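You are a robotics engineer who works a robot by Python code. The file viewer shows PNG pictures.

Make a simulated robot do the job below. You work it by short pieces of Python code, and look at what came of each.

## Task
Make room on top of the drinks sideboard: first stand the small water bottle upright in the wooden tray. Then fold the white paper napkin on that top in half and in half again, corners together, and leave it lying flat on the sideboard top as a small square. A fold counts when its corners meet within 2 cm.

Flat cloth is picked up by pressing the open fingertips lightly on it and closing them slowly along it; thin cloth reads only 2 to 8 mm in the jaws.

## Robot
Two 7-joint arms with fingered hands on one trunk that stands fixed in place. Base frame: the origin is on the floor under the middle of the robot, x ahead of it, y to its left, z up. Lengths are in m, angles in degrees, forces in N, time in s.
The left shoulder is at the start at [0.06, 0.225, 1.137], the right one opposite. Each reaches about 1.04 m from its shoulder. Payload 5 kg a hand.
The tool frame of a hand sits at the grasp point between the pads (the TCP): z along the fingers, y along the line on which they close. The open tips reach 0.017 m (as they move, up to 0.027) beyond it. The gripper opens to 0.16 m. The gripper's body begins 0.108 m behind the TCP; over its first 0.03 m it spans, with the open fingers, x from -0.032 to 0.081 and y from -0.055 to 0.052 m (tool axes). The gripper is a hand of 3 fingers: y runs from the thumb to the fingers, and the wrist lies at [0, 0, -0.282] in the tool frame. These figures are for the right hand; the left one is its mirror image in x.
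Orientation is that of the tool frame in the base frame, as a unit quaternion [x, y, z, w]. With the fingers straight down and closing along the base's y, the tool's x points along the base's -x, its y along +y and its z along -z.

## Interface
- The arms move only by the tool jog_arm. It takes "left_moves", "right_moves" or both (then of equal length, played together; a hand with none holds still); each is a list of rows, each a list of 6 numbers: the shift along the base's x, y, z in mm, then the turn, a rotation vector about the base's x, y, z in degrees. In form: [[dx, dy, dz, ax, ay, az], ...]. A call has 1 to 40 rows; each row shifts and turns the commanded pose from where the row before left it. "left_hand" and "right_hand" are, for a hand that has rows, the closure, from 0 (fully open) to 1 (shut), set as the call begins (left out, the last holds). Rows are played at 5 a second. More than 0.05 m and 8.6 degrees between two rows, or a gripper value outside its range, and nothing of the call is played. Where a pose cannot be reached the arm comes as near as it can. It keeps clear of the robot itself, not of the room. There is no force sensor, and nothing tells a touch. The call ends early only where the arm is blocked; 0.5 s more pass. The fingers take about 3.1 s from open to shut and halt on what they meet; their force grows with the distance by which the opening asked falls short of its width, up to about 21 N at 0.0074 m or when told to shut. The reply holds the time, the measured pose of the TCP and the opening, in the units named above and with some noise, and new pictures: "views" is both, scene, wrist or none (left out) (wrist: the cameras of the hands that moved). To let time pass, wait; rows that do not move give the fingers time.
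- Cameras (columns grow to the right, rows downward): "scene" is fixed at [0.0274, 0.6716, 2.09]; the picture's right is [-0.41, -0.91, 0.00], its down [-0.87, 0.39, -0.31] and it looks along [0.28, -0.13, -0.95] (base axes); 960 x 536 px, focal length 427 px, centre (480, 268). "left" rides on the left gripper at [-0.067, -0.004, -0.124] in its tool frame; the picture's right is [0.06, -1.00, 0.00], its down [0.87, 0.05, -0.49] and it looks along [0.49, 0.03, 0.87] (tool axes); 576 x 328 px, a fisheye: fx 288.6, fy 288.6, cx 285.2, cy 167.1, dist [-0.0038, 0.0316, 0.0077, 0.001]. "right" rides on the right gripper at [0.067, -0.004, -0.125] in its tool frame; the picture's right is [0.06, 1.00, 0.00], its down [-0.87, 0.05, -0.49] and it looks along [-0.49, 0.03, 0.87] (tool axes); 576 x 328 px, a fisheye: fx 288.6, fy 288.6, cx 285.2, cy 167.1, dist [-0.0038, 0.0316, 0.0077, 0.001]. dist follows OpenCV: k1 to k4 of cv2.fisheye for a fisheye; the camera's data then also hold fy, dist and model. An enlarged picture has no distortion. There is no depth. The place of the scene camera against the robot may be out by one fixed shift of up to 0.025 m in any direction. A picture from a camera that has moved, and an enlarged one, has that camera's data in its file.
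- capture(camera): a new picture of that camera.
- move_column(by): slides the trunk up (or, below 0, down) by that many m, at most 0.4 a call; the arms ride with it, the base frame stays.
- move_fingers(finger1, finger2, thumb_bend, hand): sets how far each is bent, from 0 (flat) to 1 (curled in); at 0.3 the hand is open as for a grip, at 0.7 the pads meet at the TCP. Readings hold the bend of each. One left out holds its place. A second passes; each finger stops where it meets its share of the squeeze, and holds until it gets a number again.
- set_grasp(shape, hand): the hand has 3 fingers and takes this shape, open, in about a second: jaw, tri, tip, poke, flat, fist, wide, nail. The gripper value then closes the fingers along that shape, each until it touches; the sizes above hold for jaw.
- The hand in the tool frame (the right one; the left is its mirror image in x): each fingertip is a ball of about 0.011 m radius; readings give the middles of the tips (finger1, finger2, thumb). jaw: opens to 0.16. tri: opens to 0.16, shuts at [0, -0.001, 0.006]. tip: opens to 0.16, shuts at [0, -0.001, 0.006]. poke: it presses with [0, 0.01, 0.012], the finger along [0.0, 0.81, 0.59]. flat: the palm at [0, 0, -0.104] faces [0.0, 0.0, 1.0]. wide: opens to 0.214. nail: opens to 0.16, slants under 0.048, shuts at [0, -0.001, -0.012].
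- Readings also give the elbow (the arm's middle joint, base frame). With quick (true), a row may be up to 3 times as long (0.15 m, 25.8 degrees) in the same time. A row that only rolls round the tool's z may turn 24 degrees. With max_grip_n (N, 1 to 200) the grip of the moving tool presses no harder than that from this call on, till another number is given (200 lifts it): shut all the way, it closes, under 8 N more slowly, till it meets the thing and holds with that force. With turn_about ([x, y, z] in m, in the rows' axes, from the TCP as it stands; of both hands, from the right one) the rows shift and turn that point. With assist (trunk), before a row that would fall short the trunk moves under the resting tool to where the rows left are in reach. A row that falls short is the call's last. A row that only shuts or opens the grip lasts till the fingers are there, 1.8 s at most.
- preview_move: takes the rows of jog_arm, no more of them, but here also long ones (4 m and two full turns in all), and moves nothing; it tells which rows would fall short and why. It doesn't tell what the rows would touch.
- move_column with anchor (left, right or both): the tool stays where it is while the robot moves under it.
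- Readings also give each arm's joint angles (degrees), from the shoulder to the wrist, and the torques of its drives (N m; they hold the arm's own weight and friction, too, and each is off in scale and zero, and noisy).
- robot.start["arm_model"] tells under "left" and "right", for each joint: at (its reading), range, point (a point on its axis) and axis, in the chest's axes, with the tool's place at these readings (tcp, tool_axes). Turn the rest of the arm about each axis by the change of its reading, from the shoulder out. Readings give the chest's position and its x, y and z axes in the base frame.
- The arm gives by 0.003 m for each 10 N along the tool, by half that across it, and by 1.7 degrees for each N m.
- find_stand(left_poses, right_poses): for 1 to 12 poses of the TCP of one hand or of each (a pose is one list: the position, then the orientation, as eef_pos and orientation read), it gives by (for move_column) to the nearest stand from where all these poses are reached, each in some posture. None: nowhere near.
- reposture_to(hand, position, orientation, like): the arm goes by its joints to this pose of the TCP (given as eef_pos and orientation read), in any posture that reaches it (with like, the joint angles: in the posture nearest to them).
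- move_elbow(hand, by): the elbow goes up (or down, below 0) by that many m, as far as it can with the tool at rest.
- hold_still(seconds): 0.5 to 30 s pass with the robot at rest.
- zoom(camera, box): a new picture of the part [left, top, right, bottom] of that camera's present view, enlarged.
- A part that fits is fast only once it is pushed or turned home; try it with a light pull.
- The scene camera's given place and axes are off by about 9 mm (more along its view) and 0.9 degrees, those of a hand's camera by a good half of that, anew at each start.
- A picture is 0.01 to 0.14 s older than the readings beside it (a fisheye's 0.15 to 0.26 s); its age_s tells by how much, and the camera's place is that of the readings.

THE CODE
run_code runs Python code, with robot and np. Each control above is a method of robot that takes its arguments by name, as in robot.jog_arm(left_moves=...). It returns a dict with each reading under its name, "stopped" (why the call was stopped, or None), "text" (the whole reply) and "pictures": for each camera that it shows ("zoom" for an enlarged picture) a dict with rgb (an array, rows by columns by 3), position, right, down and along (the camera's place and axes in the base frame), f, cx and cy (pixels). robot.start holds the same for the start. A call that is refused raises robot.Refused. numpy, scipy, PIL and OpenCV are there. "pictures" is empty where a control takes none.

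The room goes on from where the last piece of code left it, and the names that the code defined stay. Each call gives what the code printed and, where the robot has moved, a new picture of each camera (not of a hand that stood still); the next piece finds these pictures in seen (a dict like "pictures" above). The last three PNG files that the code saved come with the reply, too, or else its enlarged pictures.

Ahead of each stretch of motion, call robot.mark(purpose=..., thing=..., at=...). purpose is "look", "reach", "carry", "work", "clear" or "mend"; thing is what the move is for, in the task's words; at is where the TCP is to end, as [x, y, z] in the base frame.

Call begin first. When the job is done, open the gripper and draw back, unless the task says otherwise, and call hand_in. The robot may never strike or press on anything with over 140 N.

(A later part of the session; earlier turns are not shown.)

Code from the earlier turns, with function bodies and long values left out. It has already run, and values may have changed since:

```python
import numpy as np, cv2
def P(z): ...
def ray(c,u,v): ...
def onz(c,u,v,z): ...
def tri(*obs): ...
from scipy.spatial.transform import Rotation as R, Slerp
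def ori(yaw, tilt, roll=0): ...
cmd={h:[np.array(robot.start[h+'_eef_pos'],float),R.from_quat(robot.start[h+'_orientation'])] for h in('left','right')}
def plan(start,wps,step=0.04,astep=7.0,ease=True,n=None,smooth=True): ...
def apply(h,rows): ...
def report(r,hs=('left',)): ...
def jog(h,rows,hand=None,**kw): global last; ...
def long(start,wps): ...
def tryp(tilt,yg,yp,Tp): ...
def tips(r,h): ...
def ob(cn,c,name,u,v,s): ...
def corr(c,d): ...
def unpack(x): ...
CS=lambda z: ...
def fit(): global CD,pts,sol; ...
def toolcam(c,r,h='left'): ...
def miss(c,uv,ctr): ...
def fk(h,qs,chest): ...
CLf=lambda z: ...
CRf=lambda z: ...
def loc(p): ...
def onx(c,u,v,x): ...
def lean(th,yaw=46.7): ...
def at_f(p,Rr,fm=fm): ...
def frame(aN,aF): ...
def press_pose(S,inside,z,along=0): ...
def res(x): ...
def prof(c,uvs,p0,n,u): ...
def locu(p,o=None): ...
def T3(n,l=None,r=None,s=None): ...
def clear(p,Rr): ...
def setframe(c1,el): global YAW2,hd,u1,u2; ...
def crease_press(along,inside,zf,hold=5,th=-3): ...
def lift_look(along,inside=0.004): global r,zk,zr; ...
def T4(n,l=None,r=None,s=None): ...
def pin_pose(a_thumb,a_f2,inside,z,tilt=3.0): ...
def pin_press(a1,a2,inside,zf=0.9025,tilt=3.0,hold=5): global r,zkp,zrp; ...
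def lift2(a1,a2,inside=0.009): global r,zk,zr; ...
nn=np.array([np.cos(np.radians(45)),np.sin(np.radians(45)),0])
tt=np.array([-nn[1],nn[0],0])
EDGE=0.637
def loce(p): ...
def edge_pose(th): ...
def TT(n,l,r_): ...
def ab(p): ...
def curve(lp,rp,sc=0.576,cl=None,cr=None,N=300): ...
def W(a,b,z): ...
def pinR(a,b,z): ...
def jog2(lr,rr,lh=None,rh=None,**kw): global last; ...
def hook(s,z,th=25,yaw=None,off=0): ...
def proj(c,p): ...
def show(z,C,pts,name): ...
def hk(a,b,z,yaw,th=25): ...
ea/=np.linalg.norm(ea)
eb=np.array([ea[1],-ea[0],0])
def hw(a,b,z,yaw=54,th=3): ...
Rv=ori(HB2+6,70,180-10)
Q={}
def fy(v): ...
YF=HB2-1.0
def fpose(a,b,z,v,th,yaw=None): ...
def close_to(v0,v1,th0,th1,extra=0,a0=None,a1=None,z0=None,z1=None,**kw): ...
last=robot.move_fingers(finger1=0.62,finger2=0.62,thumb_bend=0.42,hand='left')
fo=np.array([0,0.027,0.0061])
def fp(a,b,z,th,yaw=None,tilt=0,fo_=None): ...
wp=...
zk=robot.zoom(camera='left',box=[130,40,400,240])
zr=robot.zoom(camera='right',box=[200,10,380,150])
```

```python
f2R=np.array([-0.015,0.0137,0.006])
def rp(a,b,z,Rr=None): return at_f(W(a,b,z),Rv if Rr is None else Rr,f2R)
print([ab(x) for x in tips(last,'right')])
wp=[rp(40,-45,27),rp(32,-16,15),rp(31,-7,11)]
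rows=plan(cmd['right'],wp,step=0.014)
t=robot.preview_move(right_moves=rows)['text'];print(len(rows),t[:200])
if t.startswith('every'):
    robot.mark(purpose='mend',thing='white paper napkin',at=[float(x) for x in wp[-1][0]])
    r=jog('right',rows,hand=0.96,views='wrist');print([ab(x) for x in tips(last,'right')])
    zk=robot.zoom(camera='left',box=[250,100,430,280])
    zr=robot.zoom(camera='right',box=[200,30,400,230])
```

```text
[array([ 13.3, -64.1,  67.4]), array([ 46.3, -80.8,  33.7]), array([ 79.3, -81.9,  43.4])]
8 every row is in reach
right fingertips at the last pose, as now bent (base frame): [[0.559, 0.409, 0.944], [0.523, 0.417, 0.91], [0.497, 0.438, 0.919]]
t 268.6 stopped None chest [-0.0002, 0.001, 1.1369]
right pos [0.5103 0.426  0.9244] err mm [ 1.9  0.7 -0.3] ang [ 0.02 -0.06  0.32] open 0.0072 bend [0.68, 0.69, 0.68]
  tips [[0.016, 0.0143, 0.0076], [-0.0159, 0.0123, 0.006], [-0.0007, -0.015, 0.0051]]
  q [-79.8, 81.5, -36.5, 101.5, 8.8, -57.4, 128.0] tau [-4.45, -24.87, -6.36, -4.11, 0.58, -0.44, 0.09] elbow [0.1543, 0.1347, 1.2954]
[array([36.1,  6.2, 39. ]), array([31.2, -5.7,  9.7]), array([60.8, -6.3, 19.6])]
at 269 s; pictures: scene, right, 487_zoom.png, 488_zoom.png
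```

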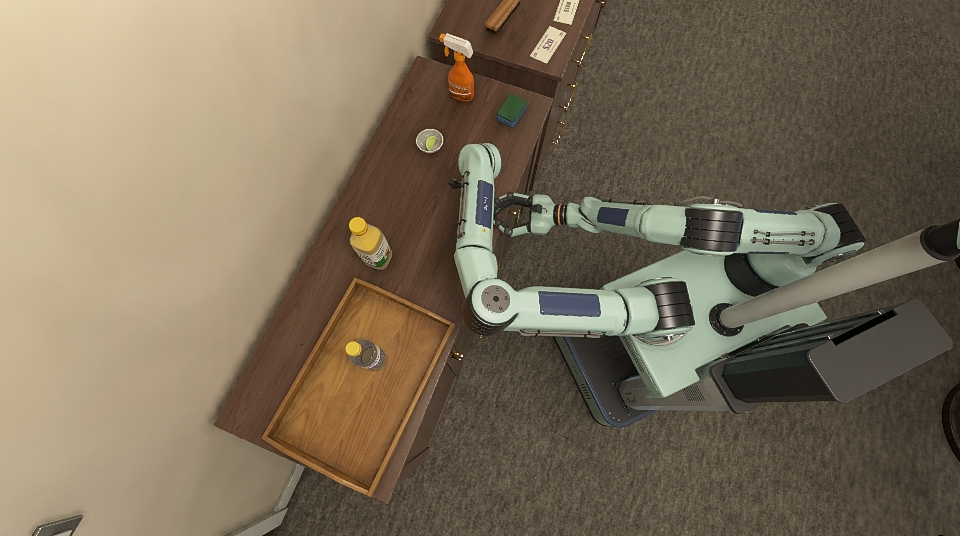

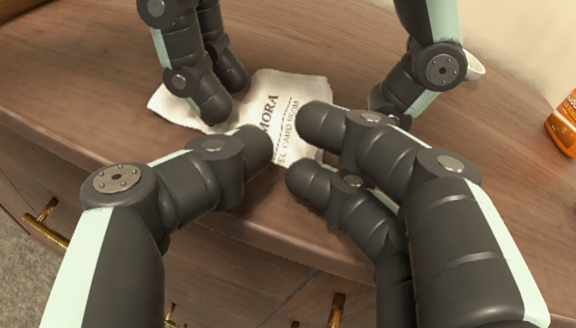

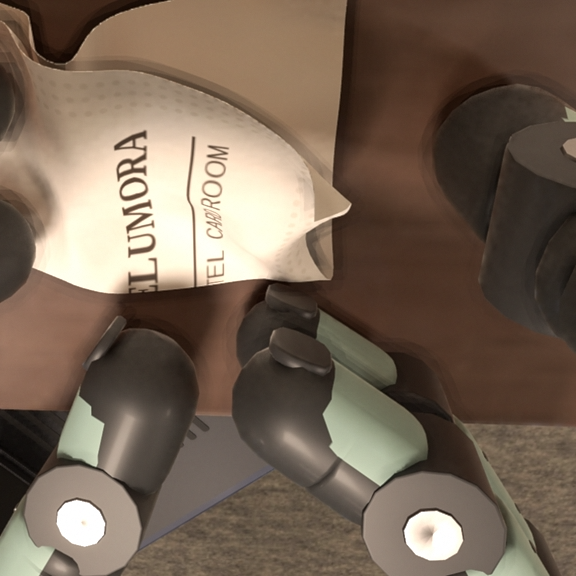

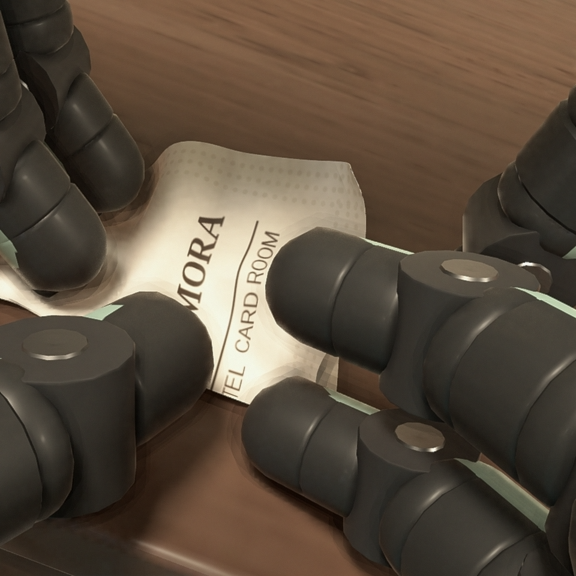

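```python
wp=[rp(*x) for x in ((31,-3.5,11),(31,-0.5,11.5),(31.5,1,15),(32.5,2,21),(34.5,3,28),(37,4,34),(38.5,4.5,37))]
robot.mark(purpose='work',thing='white paper napkin',at=[float(x) for x in wp[-1][0]])
r=jog('right',long(cmd['right'],wp),views='wrist');print([ab(x) for x in tips(last,'right')])
zk=robot.zoom(camera='left',box=[220,70,440,290])
zr=robot.zoom(camera='right',box=[180,30,420,270])
```

```text
t 270.3 stopped None chest [-0.0003, 0.0008, 1.1384]
right pos [0.5096 0.439  0.9501] err mm [-0.4  0.  -0.6] ang [-0.02 -0.02  0.13] open 0.0069 bend [0.68, 0.69, 0.68]
  tips [[0.016, 0.0143, 0.0076], [-0.0144, 0.0126, 0.007], [-0.0007, -0.015, 0.0051]]
  q [-80.8, 79.5, -37.3, 100.3, 6.1, -53.3, 128.1] tau [-5.32, -26.89, -6.88, -5.49, 0.85, -1.1, 0.1] elbow [0.1472, 0.13, 1.311]
[array([44.9, 15.7, 64.6]), array([40.1,  5.3, 36.4]), array([69.7,  3.3, 45.3])]
at 270 s; pictures: scene, right, 491_zoom.png, 492_zoom.png
```

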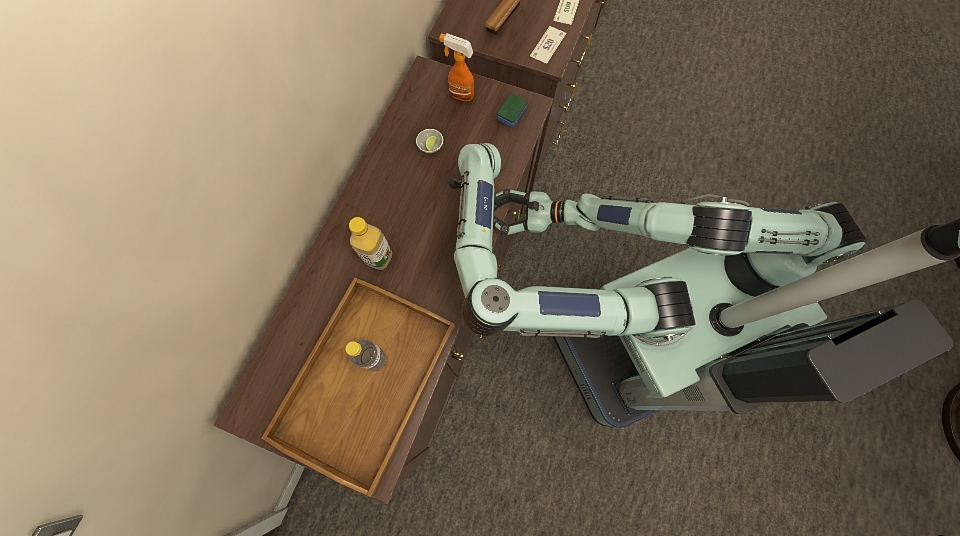

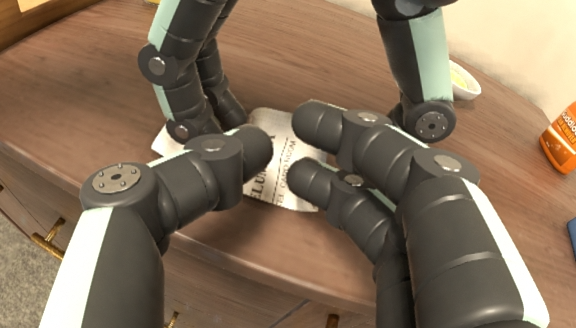

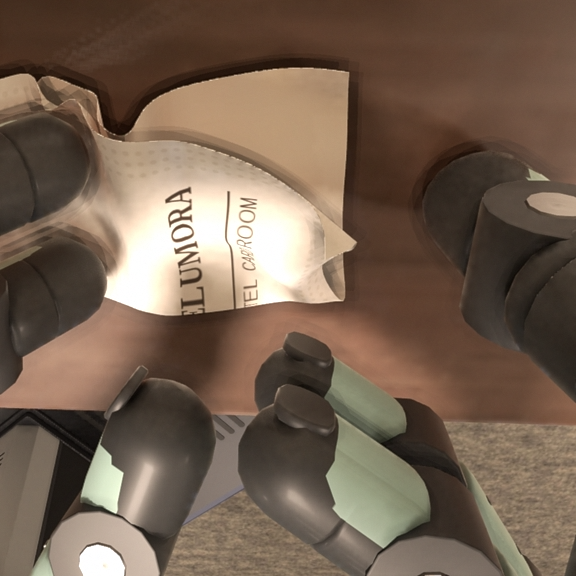

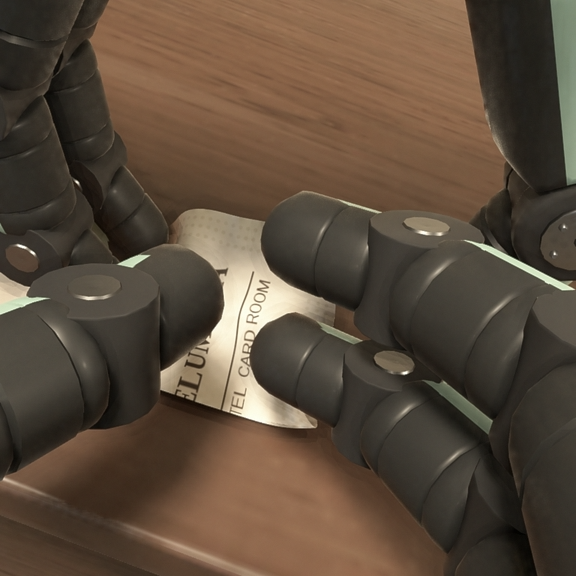

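```python
def NT(n,t,z): return n*nn+t*tt+np.array([0,0,z])
def nt(p): return np.array([(p@nn-EDGE)*1000,p@tt*1000,(p[2]-0.9)*1000]).round(1)
Pc=W(93.5,39,13);print(nt(Pc))
Rv2=ori(86,68,180)
rowsR=plan(cmd['right'],[(cmd['right'][0]-0.05*eb+[0,0,0.012],Rv),(NT(0.545,-0.165,0.975),Rv2)],step=0.025,astep=6)
Pe=NT(EDGE+0.0505,Pc@tt-0.005,0.913)
wp=[]
for k in np.linspace(0,1,9)[1:]:
    wp.append(at_f(Pc+(Pe-Pc)*k,lean(0,YF+(-45-YF)*k),fo))
rowsL=[[0]*6]*4+plan(cmd['left'],wp,step=0.02,astep=6.5)
n=max(len(rowsL),len(rowsR))
t=robot.preview_move(left_moves=rowsL+[[0]*6]*(n-len(rowsL)),right_moves=rowsR+[[0]*6]*(n-len(rowsR)))['text'];print(len(rowsL),len(rowsR),t[:400])
if t.startswith('every'):
    robot.mark(purpose='carry',thing='white paper napkin',at=[float(x) for x in wp[-1][0]])
    r=jog2(rowsL,rowsR,views='wrist');print([nt(x) for x in tips(last,'left')])
    zk=robot.zoom(camera='left',box=[130,40,430,260])
```

```text
[67.8 -7.8 13. ]
21 10 every row is in reach
left fingertips at the last pose, as now bent (base frame): [[0.506, 0.466, 0.915], [0.484, 0.487, 0.914], [0.429, 0.409, 0.916]]
right fingertips at the last pose, as now bent (base frame): [[0.517, 0.28, 0.986], [0.515, 0.269, 0.958], [0.486, 0.274, 0.973]]
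t 275.0 stopped None chest [-0.0002, 0.0008, 1.1385]
left pos [0.4772 0.4572 0.9207] err mm [ 1.1 -0.8  1.6] ang [ 0.06 -0.15  0.33] open 0.0811 bend [0.62, 0.62, 0.44]
  tips [[-0.015, 0.0268, 0.0061], [0.0155, 0.0263, 0.0066], [0.0004, -0.0672, 0.0046]]
  q [79.6, 50.8, 80.8, 113.6, -101.8, 92.5, 47.1] tau [-4.32, -30.84, 13.92, -3.69, 0.17, 0.27, -0.02] elbow [0.1525, 0.5942, 1.2682]
right pos [0.5031 0.2677 0.973 ] err mm [ 1.1 -1.  -2. ] ang [-0.03  0.16 -0.  ] open 0.0068 bend [0.68, 0.69, 0.68]
  tips [[0.016, 0.0143, 0.0076], [-0.0144, 0.0126, 0.007], [-0.0007, -0.015, 0.0051]]
  q [-56.6, 65.1, -40.3, 112.1, -36.5, -86.7, 145.6] tau [-8.32, -23.62, -3.83, -4.38, 0.94, -0.8, 0.07] elbow [0.2906, 0.0124, 1.3745]
[array([ 50.6, -29. ,  14.7]), array([49.9,  1.5, 14.2]), array([-43.5, -14.1,  15.9])]
at 275 s; pictures: scene, right, left, 496_zoom.png
```

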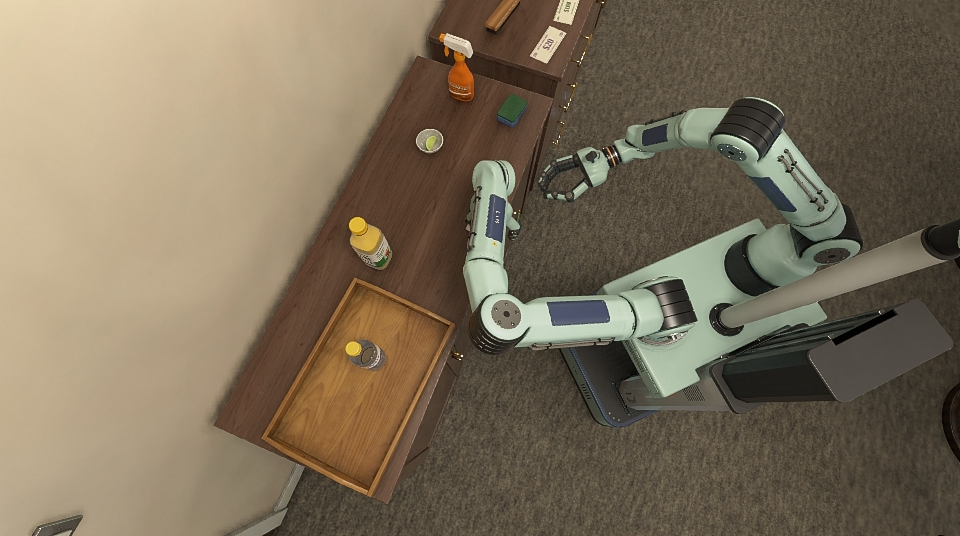

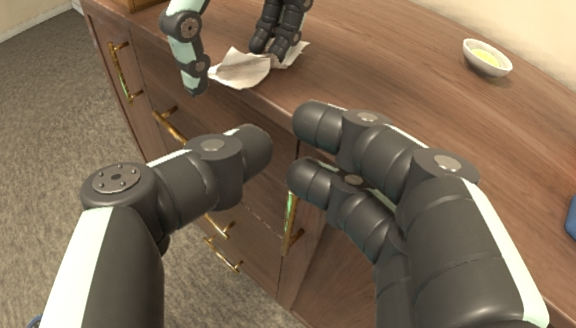

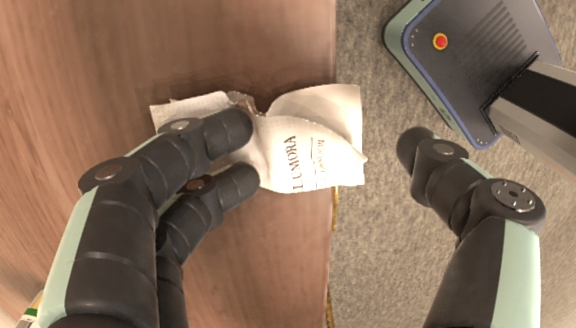

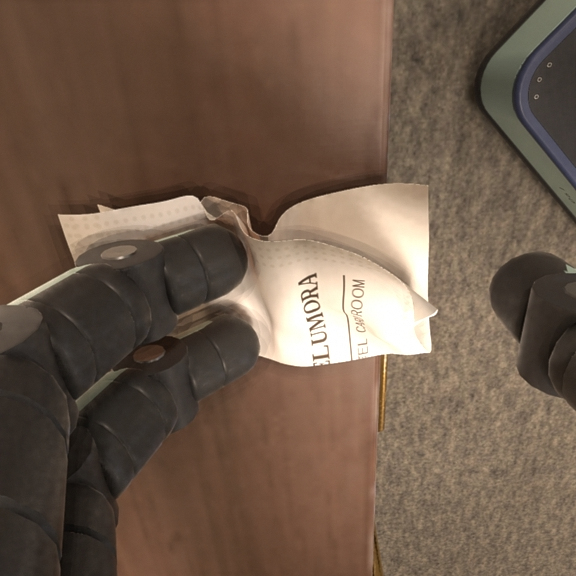

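```python
zr=robot.zoom(camera='right',box=[195,5,325,115])
print([nt(onz(CLf(zk),u,v,0.902)) for u,v in ((428,185),(428,270),(431,351))],'edge',[nt(onz(CLf(zk),u,v,0.895)) for u,v in ((388,150),(378,450))])
```

```text
[array([-13.8, -42.4,   2. ]), array([-15.8, -14.9,   2. ]), array([-19.3,  16.6,   2. ])] edge [array([ -2.7, -51.8,  -5. ]), array([-2.6, 70.4, -5. ])]
at 275 s; pictures: 498_zoom.png
```

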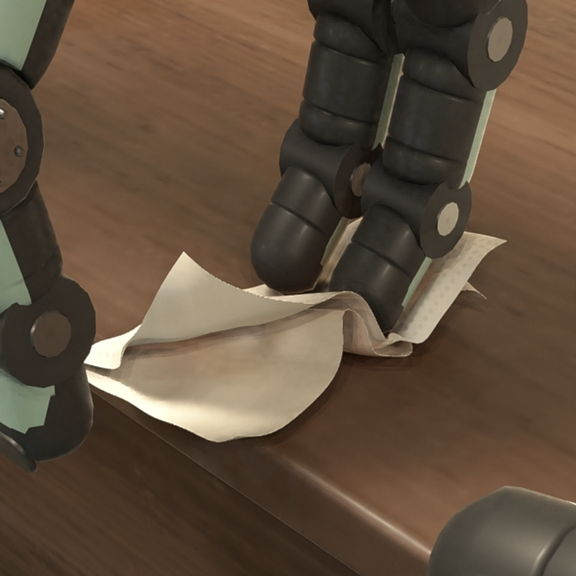

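```python
def TN(n,l,r_):
    p,e=tri((CLf(zk),*l),(CRf(zr),*r_));print(n,nt(p),e);return p
TN('notch',(264,235),(345,310));TN('LOb',(428,185),(221,442));TN('UI',(58,214),(507,241));TN('UO',(98,205),(486,298));TN('ear',(413,318),(184,252));TN('CO',(213,196),(411,354))
def np_(n,t,z,th=0,yaw=-45,tilt=0,fo_=None):
    return at_f(NT(EDGE+n/1000,t/1000,0.9+z/1000),R.from_rotvec(np.radians(tilt)*nn)*lean(th,yaw),fo if fo_ is None else fo_)
print(nt(cmd['left'][0]+cmd['left'][1].apply(fo)))
wp=[np_(50.5,-12.8,20),np_(50.5,-12.8,31),np_(48,-14,41),np_(43,-17,46),np_(40,-19,47)]
robot.mark(purpose='mend',thing='white paper napkin',at=[float(x) for x in np_(40,-20,11)[0]])
r=jog('left',long(cmd['left'],wp),views='wrist');print([nt(x) for x in tips(last,'left')])
zk=robot.zoom(camera='left',box=[130,40,400,240])
zr=robot.zoom(camera='right',box=[195,5,325,115])
```

```text
notch [ 34.6 -37.3  23.8] [0.0005, 0.0005]
LOb [-12.8 -43.    9.1] [0.0013, 0.0013]
UI [ 86.3 -47.9  27.9] [0.0016, 0.0016]
UO [ 82.8 -45.5  11.6] [0.0015, 0.0015]
ear [ -1.8 -21.1  45.7] [0.0005, 0.0005]
CO [ 50.5 -45.6   8. ] [0.0017, 0.0017]
[ 50.5 -12.8  13. ]
t 276.3 stopped None chest [0.0003, 0.0012, 1.1368]
left pos [0.4745 0.4465 0.9549] err mm [1.4 0.3 1.8] ang [ 0.06 -0.15  0.33] open 0.0811 bend [0.62, 0.62, 0.44]
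  tips [[-0.015, 0.0268, 0.0061], [0.0155, 0.0263, 0.0066], [0.0004, -0.0672, 0.0046]]
  q [79.9, 48.0, 84.2, 113.9, -99.0, 94.9, 46.6] tau [-4.87, -29.48, 13.13, -4.1, 0.14, 0.21, 0.05] elbow [0.1501, 0.5873, 1.2883]
[array([ 41.1, -34.6,  48.9]), array([40.5, -4.2, 48.4]), array([-52.9, -19.8,  50.1])]
at 276 s; pictures: scene, left, 500_zoom.png, 501_zoom.png
```

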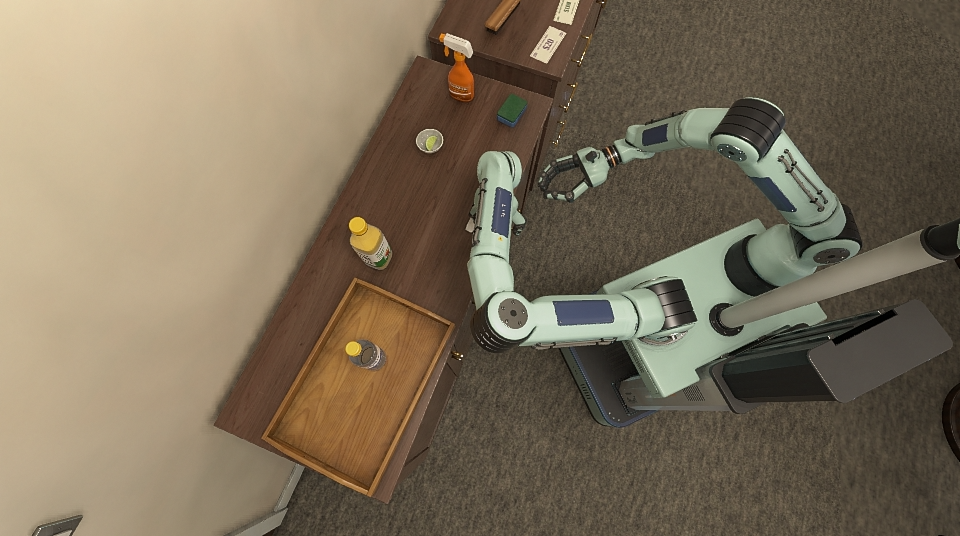

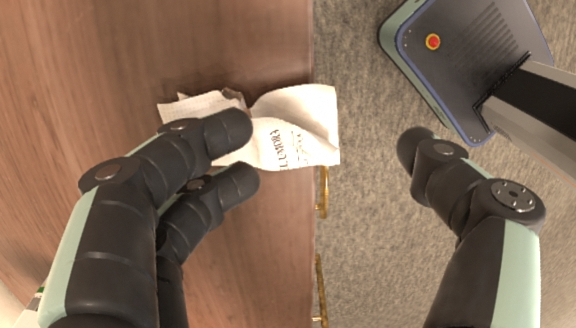

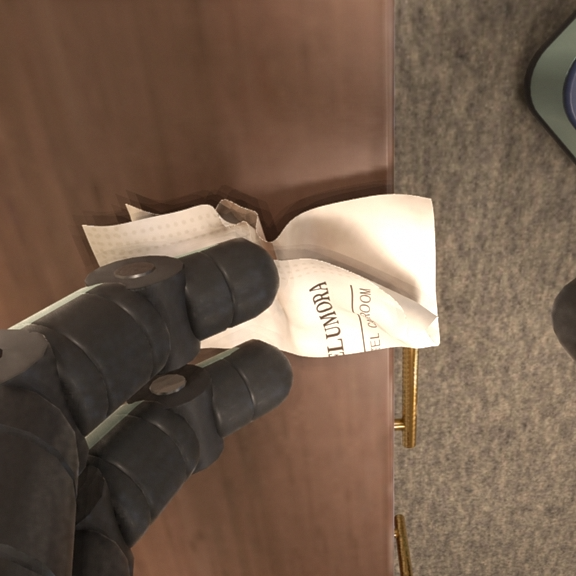

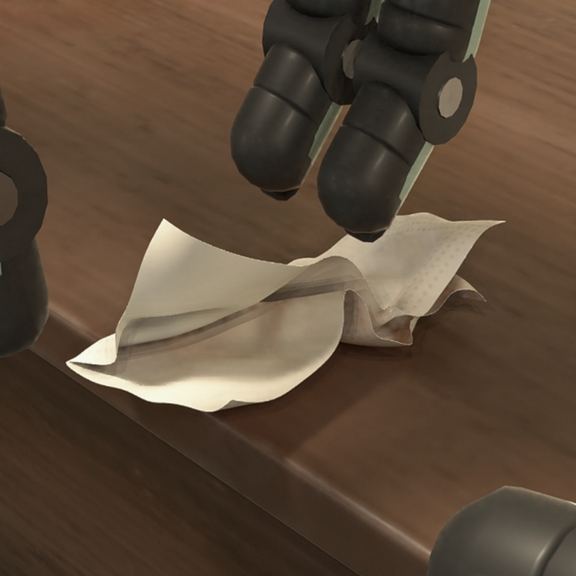

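```python
TN('arch bottom layer',(270,241),(346,291));TN('arch top layer',(277,259),(332,257));TN('LOb',(432,198),(213,411));TN('LF',(439,345),(66,363));TN('UI',(82,225),(505,221));TN('UO',(125,204),(486,301));TN('CO',(224,199),(411,345))
print('folded edge',[nt(onz(CLf(zk),u,v,0.905)) for u,v in ((330,357),(290,352),(245,340),(205,349))])
```

```text
arch bottom layer [ 36.4 -36.5  27.9] [0.0002, 0.0002]
arch top layer [ 33.8 -34.1  37.1] [0.0002, 0.0002]
LOb [-13.1 -42.4  17.9] [0.0017, 0.0017]
LF [-18.4  12.9   7.8] [0.0009, 0.0009]
UI [ 88.3 -45.9  32.1] [0.001, 0.001]
UO [ 83.6 -46.   10.5] [0.0008, 0.0008]
CO [ 52.3 -45.5   9.7] [0.0006, 0.0006]
folded edge [array([22.6, 16.6,  5. ]), array([37.4, 13.6,  5. ]), array([53.6,  7.6,  5. ]), array([69.1, 10.6,  5. ])]
at 276 s; pictures: none, as the robot has not moved
```

```python
wp=[np_(*x) for x in ((36,-16,47),(35,-16,41),(35,-18.5,34),(35.5,-20.5,27),(36,-22,21),(36.5,-23,16),(36.5,-23,12.5),(36.5,-23,10),(36.5,-23,9.5),(36.5,-23,9.5))]
r=jog('left',long(cmd['left'],wp),views='wrist');print([nt(x) for x in tips(last,'left')])
zk=robot.zoom(camera='left',box=[130,60,400,260])
zr=robot.zoom(camera='right',box=[195,5,325,115])
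```

```text
t 278.4 stopped None chest [0.0001, 0.0011, 1.1367]
left pos [0.4756 0.4397 0.9187] err mm [ 2.2 -1.2  3.1] ang [ 0.27 -0.24  0.23] open 0.0806 bend [0.62, 0.62, 0.44]
  tips [[-0.015, 0.0268, 0.0061], [0.0146, 0.0253, 0.0063], [0.0004, -0.0672, 0.0046]]
  q [78.7, 51.1, 81.0, 115.8, -102.5, 92.5, 50.4] tau [-4.27, -28.58, 11.91, -2.2, 0.18, 0.1, 0.07] elbow [0.1593, 0.5939, 1.2667]
[array([ 37.1, -40.3,  12.8]), array([ 35.5, -10.7,  12.6]), array([-57. , -25.2,  13.7])]
at 278 s; pictures: scene, left, 504_zoom.png, 505_zoom.png
```

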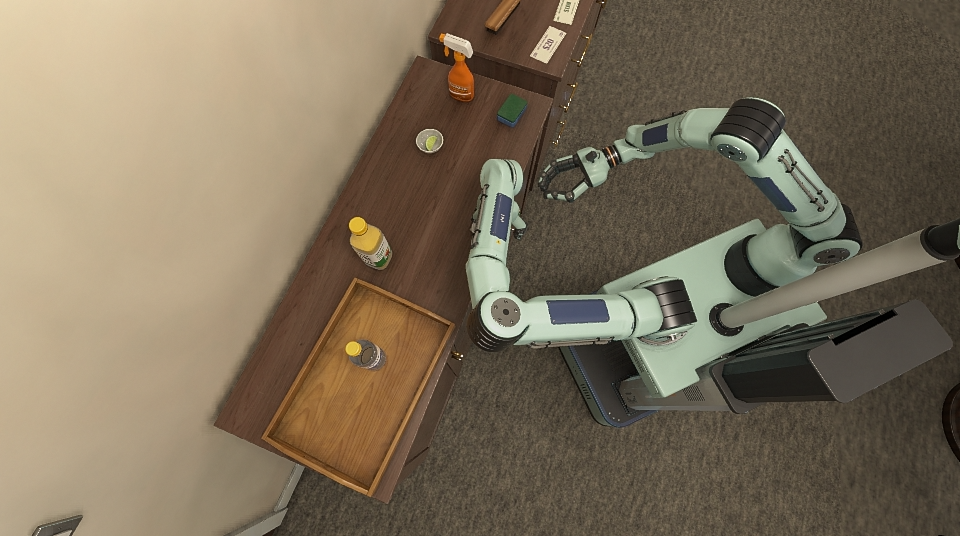

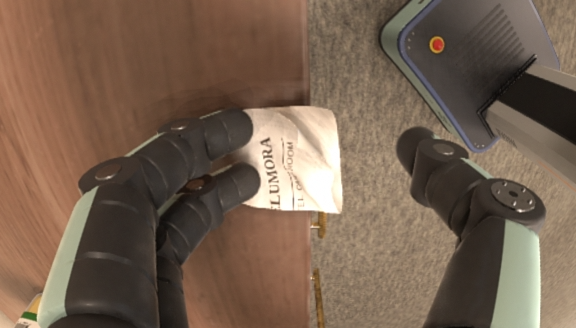

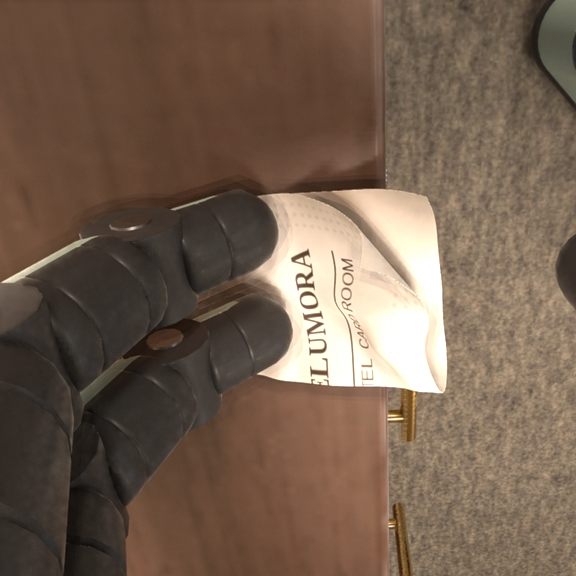

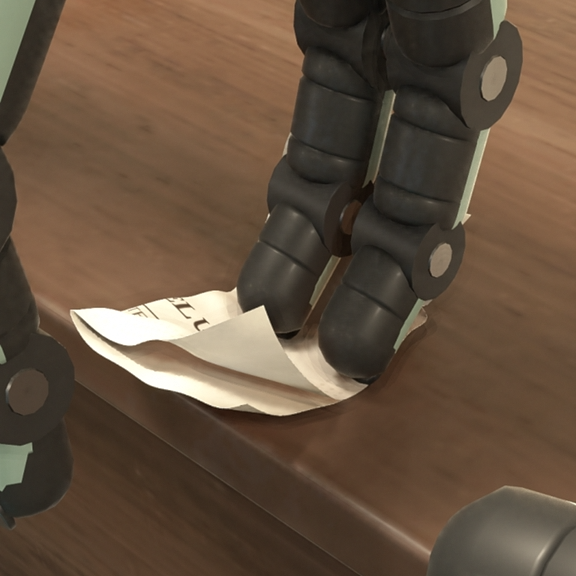

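```python
TN('LF',(444,392),(70,311));TN('LOb',(428,196),(285,416));TN('E',(312,385),(205,318));TN('ear',(362,273),(263,306))
for e,p,q in curve([(436,230),(440,270),(442,310),(445,350)],[(70,311),(80,340),(110,362),(155,385),(200,400),(235,408),(285,416)],sc=1): print(nt(p),round(e*1000,2),q.round())
```

```text
LF [-16.5   9.   23.5] [0.0011, 0.0011]
LOb [ -7.4 -52.   21.7] [0.0052, 0.0052]
E [23.2 11.2  7.8] [0.0039, 0.0039]
ear [  6.1 -37.   36.4] [0.001, 0.001]
[-12.9 -37.9  18.7] 0.05 [209. 402.]
[-14.6 -26.3  17. ] 0.02 [173. 391.]
[-15.7 -13.9  15.8] 0.05 [138. 376.]
[-17.   -1.3  16.3] 0.03 [102. 356.]
at 278 s; pictures: none, as the robot has not moved
```

```python
def rollp(n0,t0,z,th,**k): return np_(n0-11*np.radians(th),t0,z,th,**k)
robot.mark(purpose='work',thing='white paper napkin',at=[float(x) for x in rollp(36.5,-23,11,-8)[0]])
r=jog('left',long(cmd['left'],[rollp(36.5,-23,10.5,th) for th in (4,8,9.5)]))
last=robot.move_fingers(thumb_bend=0.615,hand='left');print([nt(x) for x in tips(last,'left')],last['left_bend'])
zk=robot.zoom(camera='left',box=[170,60,430,260])
zr=robot.zoom(camera='right',box=[195,5,325,115])
```

```text
t 279.3 stopped None chest [0.0002, 0.0012, 1.1367]
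left pos [0.4715 0.4379 0.9155] err mm [-0.2 -1.2  3.4] ang [0.06 0.03 0.42] open 0.0806 bend [0.62, 0.62, 0.44]
  tips [[-0.015, 0.0268, 0.0061], [0.0147, 0.0257, 0.0072], [0.0004, -0.0672, 0.0046]]
  q [80.5, 49.4, 81.7, 124.3, -110.6, 88.1, 61.3] tau [-3.58, -28.18, 12.58, -3.33, -0.17, 0.01, 0.02] elbow [0.1461, 0.5937, 1.2768]
[array([ 33.7, -38.4,  13.9]), array([32.6, -8.7, 12.6]), array([-22.6, -23.4,   5.8])] [0.62, 0.62, 0.61]
at 280 s; pictures: scene, left, 509_zoom.png, 510_zoom.png
```

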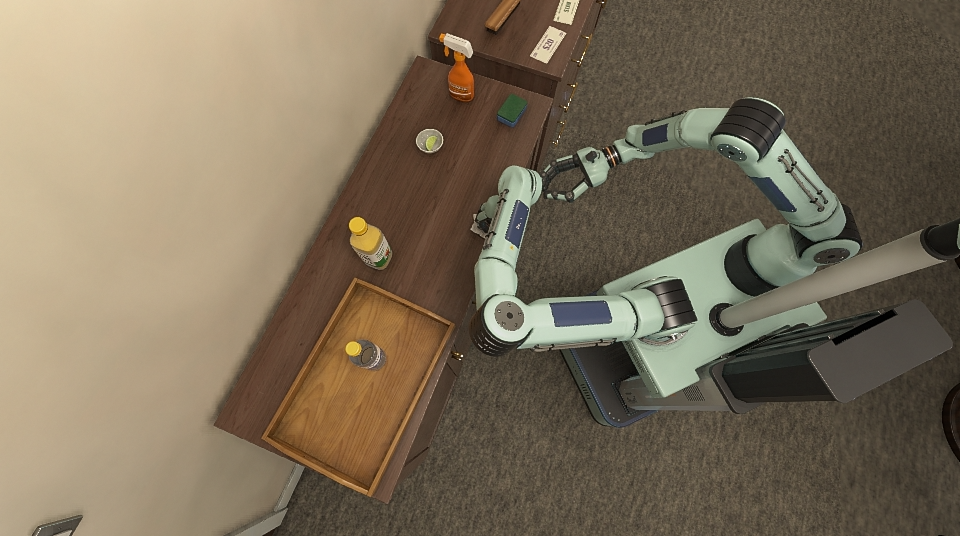

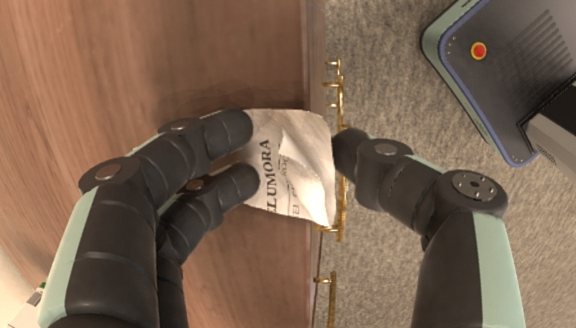

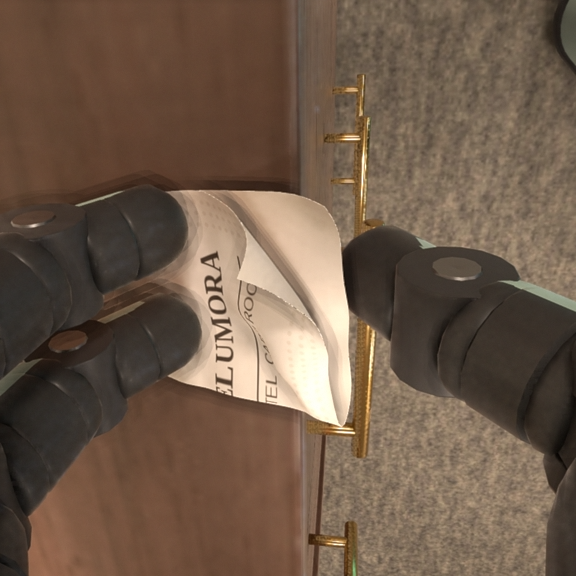

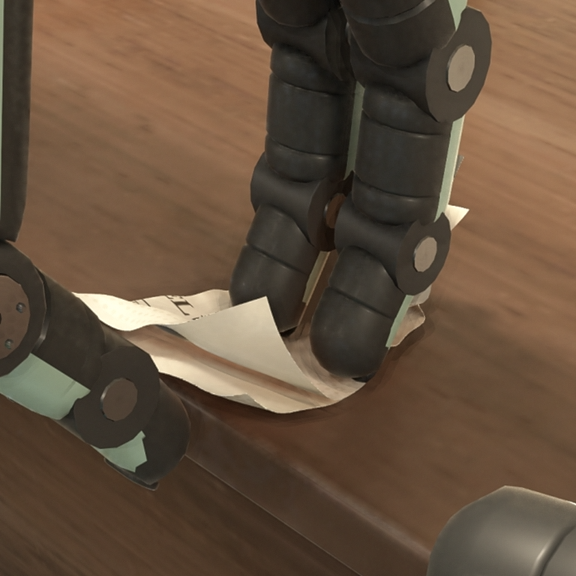

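```python
last=robot.move_fingers(thumb_bend=0.652,hand='left');print([nt(x) for x in tips(last,'left')],last['left_bend'])
r=jog('left',long(cmd['left'],[rollp(36.5,-23,10.5,th) for th in (6,1,-3)]))
last=robot.move_fingers(thumb_bend=0.715,hand='left');print([nt(x) for x in tips(last,'left')],last['left_bend'],last['left_fingertips'])
zk=robot.zoom(camera='left',box=[170,60,430,260])
zr=robot.zoom(camera='right',box=[195,5,325,115])
```

```text
[array([ 33.7, -38.4,  13.9]), array([32.6, -8.7, 12.6]), array([-14.7, -24. ,   7.7])] [0.62, 0.62, 0.65]
t 282.2 stopped None chest [0.0005, 0.0013, 1.1367]
left pos [0.4756 0.44   0.9206] err mm [ 1.5 -1.5  2.6] ang [0.18 0.06 0.43] open 0.0362 bend [0.62, 0.62, 0.65]
  tips [[-0.015, 0.0268, 0.0061], [0.0147, 0.0257, 0.0072], [-0.0002, -0.0219, 0.0043]]
  q [77.1, 50.7, 79.4, 112.3, -99.0, 93.7, 46.7] tau [-4.55, -30.0, 13.06, -2.7, 0.07, 0.11, 0.07] elbow [0.1698, 0.5913, 1.2706]
[array([ 36.5, -39.8,  13.2]), array([ 35.2, -10.1,  12.2]), array([ -0.3, -24.6,  17. ])] [0.62, 0.62, 0.71] [[-0.015, 0.0268, 0.0061], [0.0147, 0.0257, 0.0072], [0.0005, -0.0101, 0.0044]]
at 283 s; pictures: scene, left, 515_zoom.png, 516_zoom.png
```

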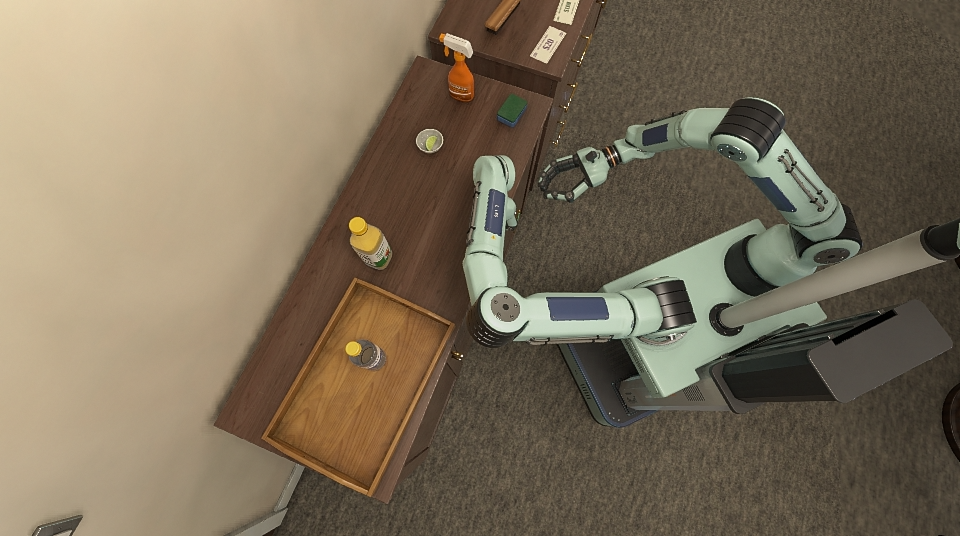

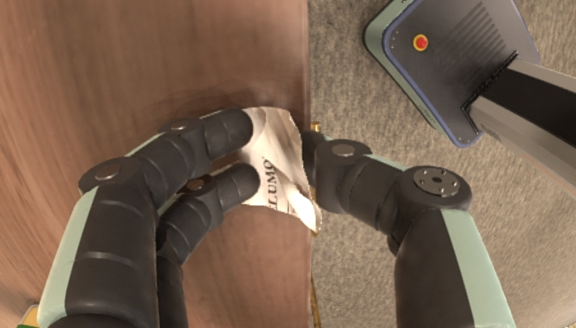

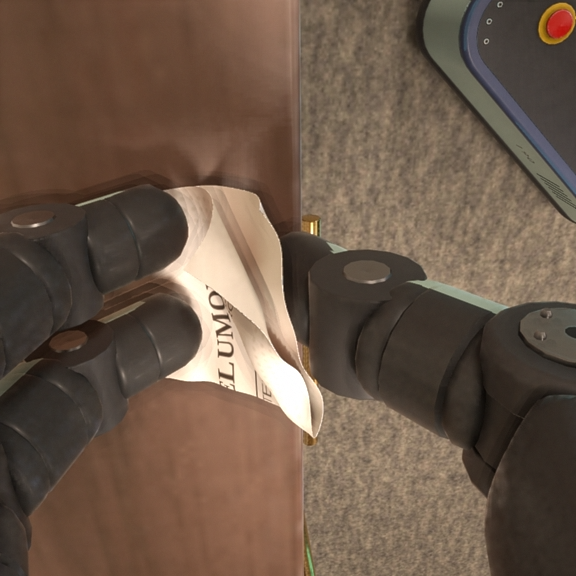

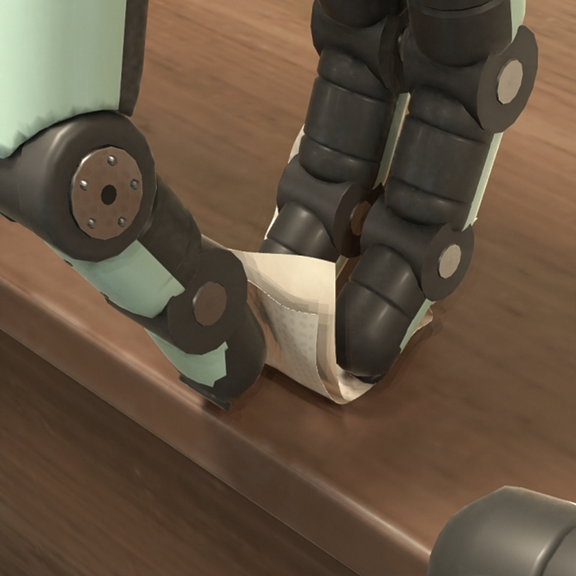

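```python
robot.mark(purpose='work',thing='white paper napkin',at=[float(x) for x in np_(52,-18,11)[0]])
last=robot.move_fingers(thumb_bend=0.56,hand='left');print([nt(x) for x in tips(last,'left')],last['left_bend'])
zk=robot.zoom(camera='left',box=[170,60,430,260])
zr=robot.zoom(camera='right',box=[195,5,325,115])
```

```text
[array([ 36.5, -39.8,  13.3]), array([ 35.2, -10.1,  12.3]), array([-30.2, -25.9,  17.8])] [0.62, 0.62, 0.56]
at 284 s; pictures: scene, left, 519_zoom.png, 520_zoom.png
```

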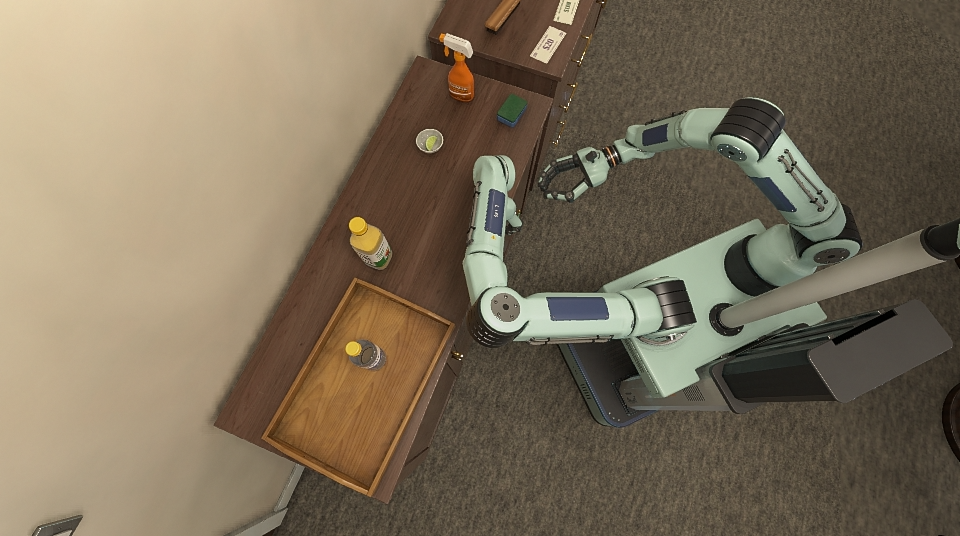

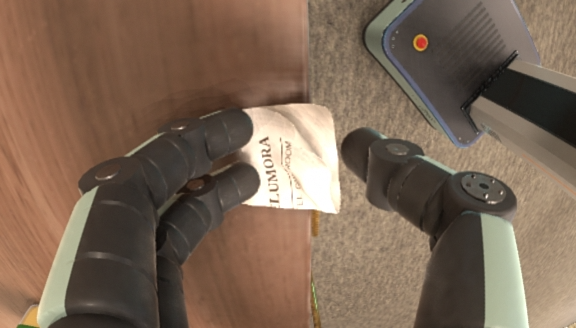

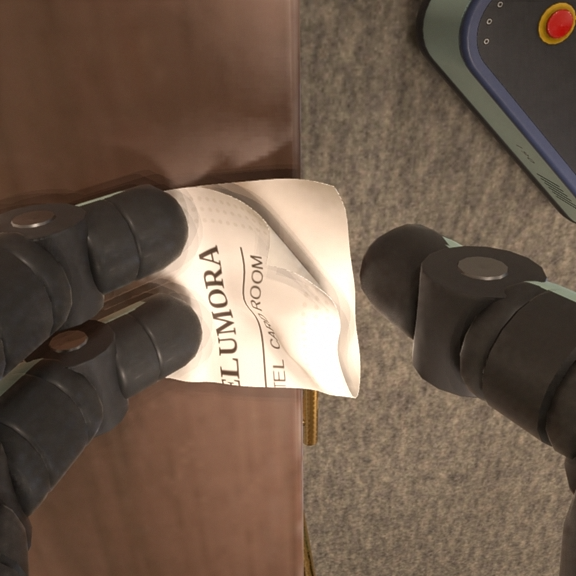

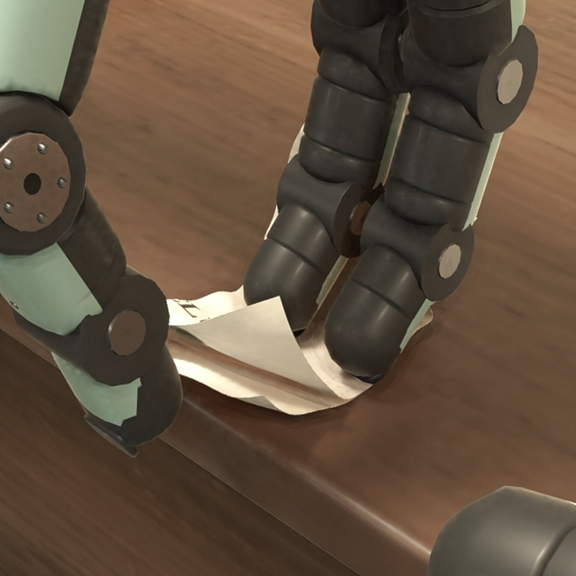

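```python
r=jog('left',long(cmd['left'],[rollp(36.5,-23,10.5,th) for th in (0,2)]))
last=robot.move_fingers(thumb_bend=0.755,hand='left');print([nt(x) for x in tips(last,'left')],last['left_bend'],last['left_fingertips'])
r=jog('left',long(cmd['left'],[rollp(36.5,-23,10.5,th) for th in (-3,-9,-13)]),views='wrist');print([nt(x) for x in tips(last,'left')])
zk=robot.zoom(camera='left',box=[170,60,430,260])
zr=robot.zoom(camera='right',box=[195,5,325,115])
```

```text
t 284.9 stopped None chest [-0.0001, 0.0012, 1.1374]
left pos [0.476  0.4404 0.9189] err mm [ 3.  -0.1  3.2] ang [-0.35  0.1   0.44] open 0.0531 bend [0.62, 0.62, 0.56]
  tips [[-0.015, 0.0268, 0.0061], [0.0147, 0.0257, 0.0072], [0.0003, -0.0401, 0.0055]]
  q [78.8, 50.5, 80.9, 116.7, -103.1, 91.4, 51.8] tau [-4.12, -28.57, 13.29, -3.68, 0.06, 0.04, -0.02] elbow [0.1604, 0.5934, 1.2713]
[array([ 38.3, -40. ,  13.6]), array([ 37. , -10.4,  12.4]), array([  9.1, -25.6,  19.1])] [0.62, 0.62, 0.75] [[-0.015, 0.0268, 0.0061], [0.0147, 0.0257, 0.0072], [-0.0003, -0.0021, -0.0003]]
t 287.2 stopped None chest [-0.0001, 0.0012, 1.1374]
left pos [0.4774 0.4434 0.925 ] err mm [ 0.8 -0.7  2.5] ang [-0.15  0.32  0.38] open 0.0172 bend [0.62, 0.62, 0.75]
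  tips [[-0.015, 0.0268, 0.0061], [0.0147, 0.0257, 0.0072], [0.0005, -0.0009, -0.0003]]
  q [73.7, 52.1, 75.9, 102.0, -92.2, 100.9, 34.8] tau [-5.08, -32.8, 13.31, -2.73, 0.39, 0.33, 0.06] elbow [0.1866, 0.5868, 1.2601]
[array([ 38.9, -38.9,  12.9]), array([37.4, -9.2, 12.1]), array([ 13.3, -23.5,  25.5])]
at 287 s; pictures: scene, left, 525_zoom.png, 526_zoom.png
```

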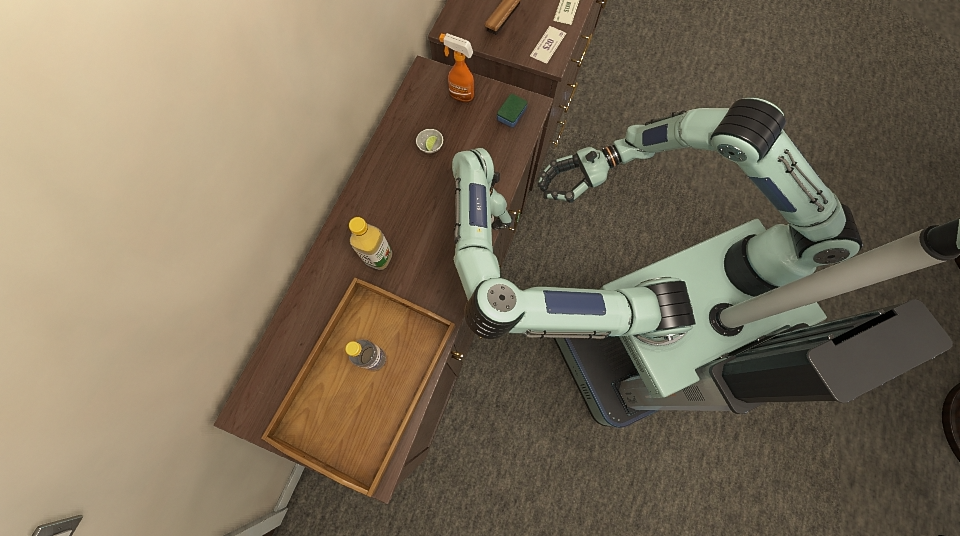

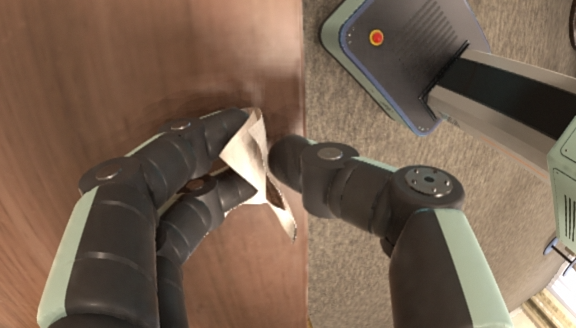

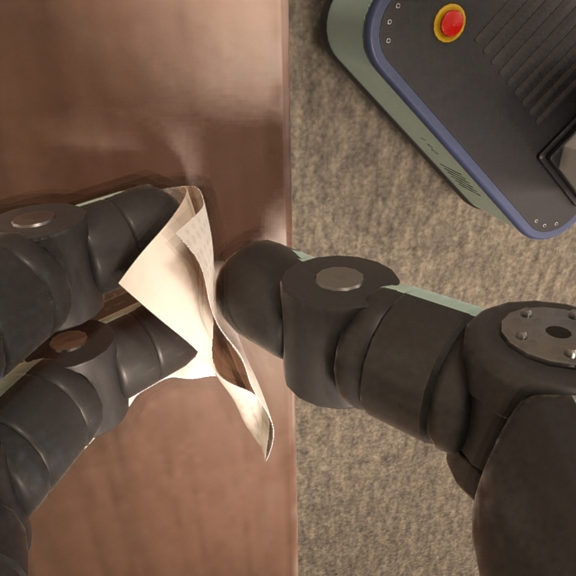

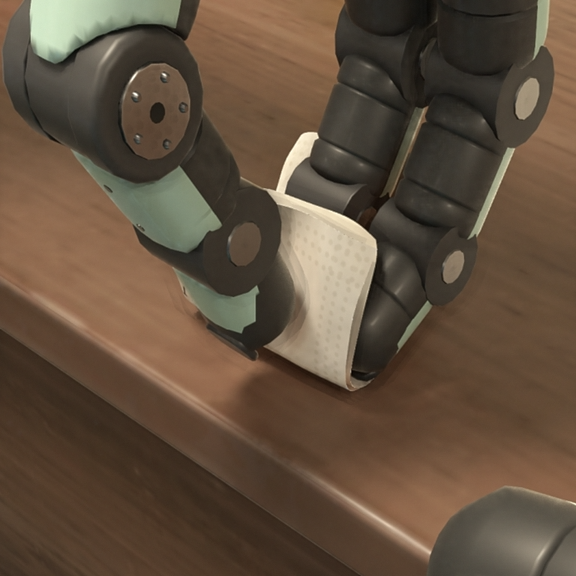

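```python
last=robot.move_fingers(thumb_bend=0.54,hand='left')
wp=[np_(39,-23,17,-11),np_(41,-22,27,-8),np_(45,-20,38,-4),np_(50,-18,45,-1),np_(52,-18,47,0)]
r=jog('left',long(cmd['left'],wp),views='wrist');print([nt(x) for x in tips(last,'left')])
zk=robot.zoom(camera='left',box=[140,50,400,250])
zr=robot.zoom(camera='right',box=[195,5,325,115])
```

```text
t 289.8 stopped None chest [0.0005, 0.0003, 1.1359]
left pos [0.4824 0.4548 0.9566] err mm [ 1.6 -0.6  3.5] ang [-0.34  0.39  0.44] open 0.0571 bend [0.62, 0.62, 0.54]
  tips [[-0.015, 0.0268, 0.0061], [0.0147, 0.0257, 0.0072], [0.0002, -0.044, 0.0049]]
  q [78.7, 47.0, 82.4, 111.2, -97.2, 94.4, 44.3] tau [-4.91, -30.31, 13.16, -4.67, 0.16, 0.22, -0.03] elbow [0.1526, 0.5848, 1.2921]
[array([ 52.6, -34.3,  50.3]), array([51.2, -4.6, 49.2]), array([-18.3, -19.7,  52.1])]
at 290 s; pictures: scene, left, 530_zoom.png, 531_zoom.png
```

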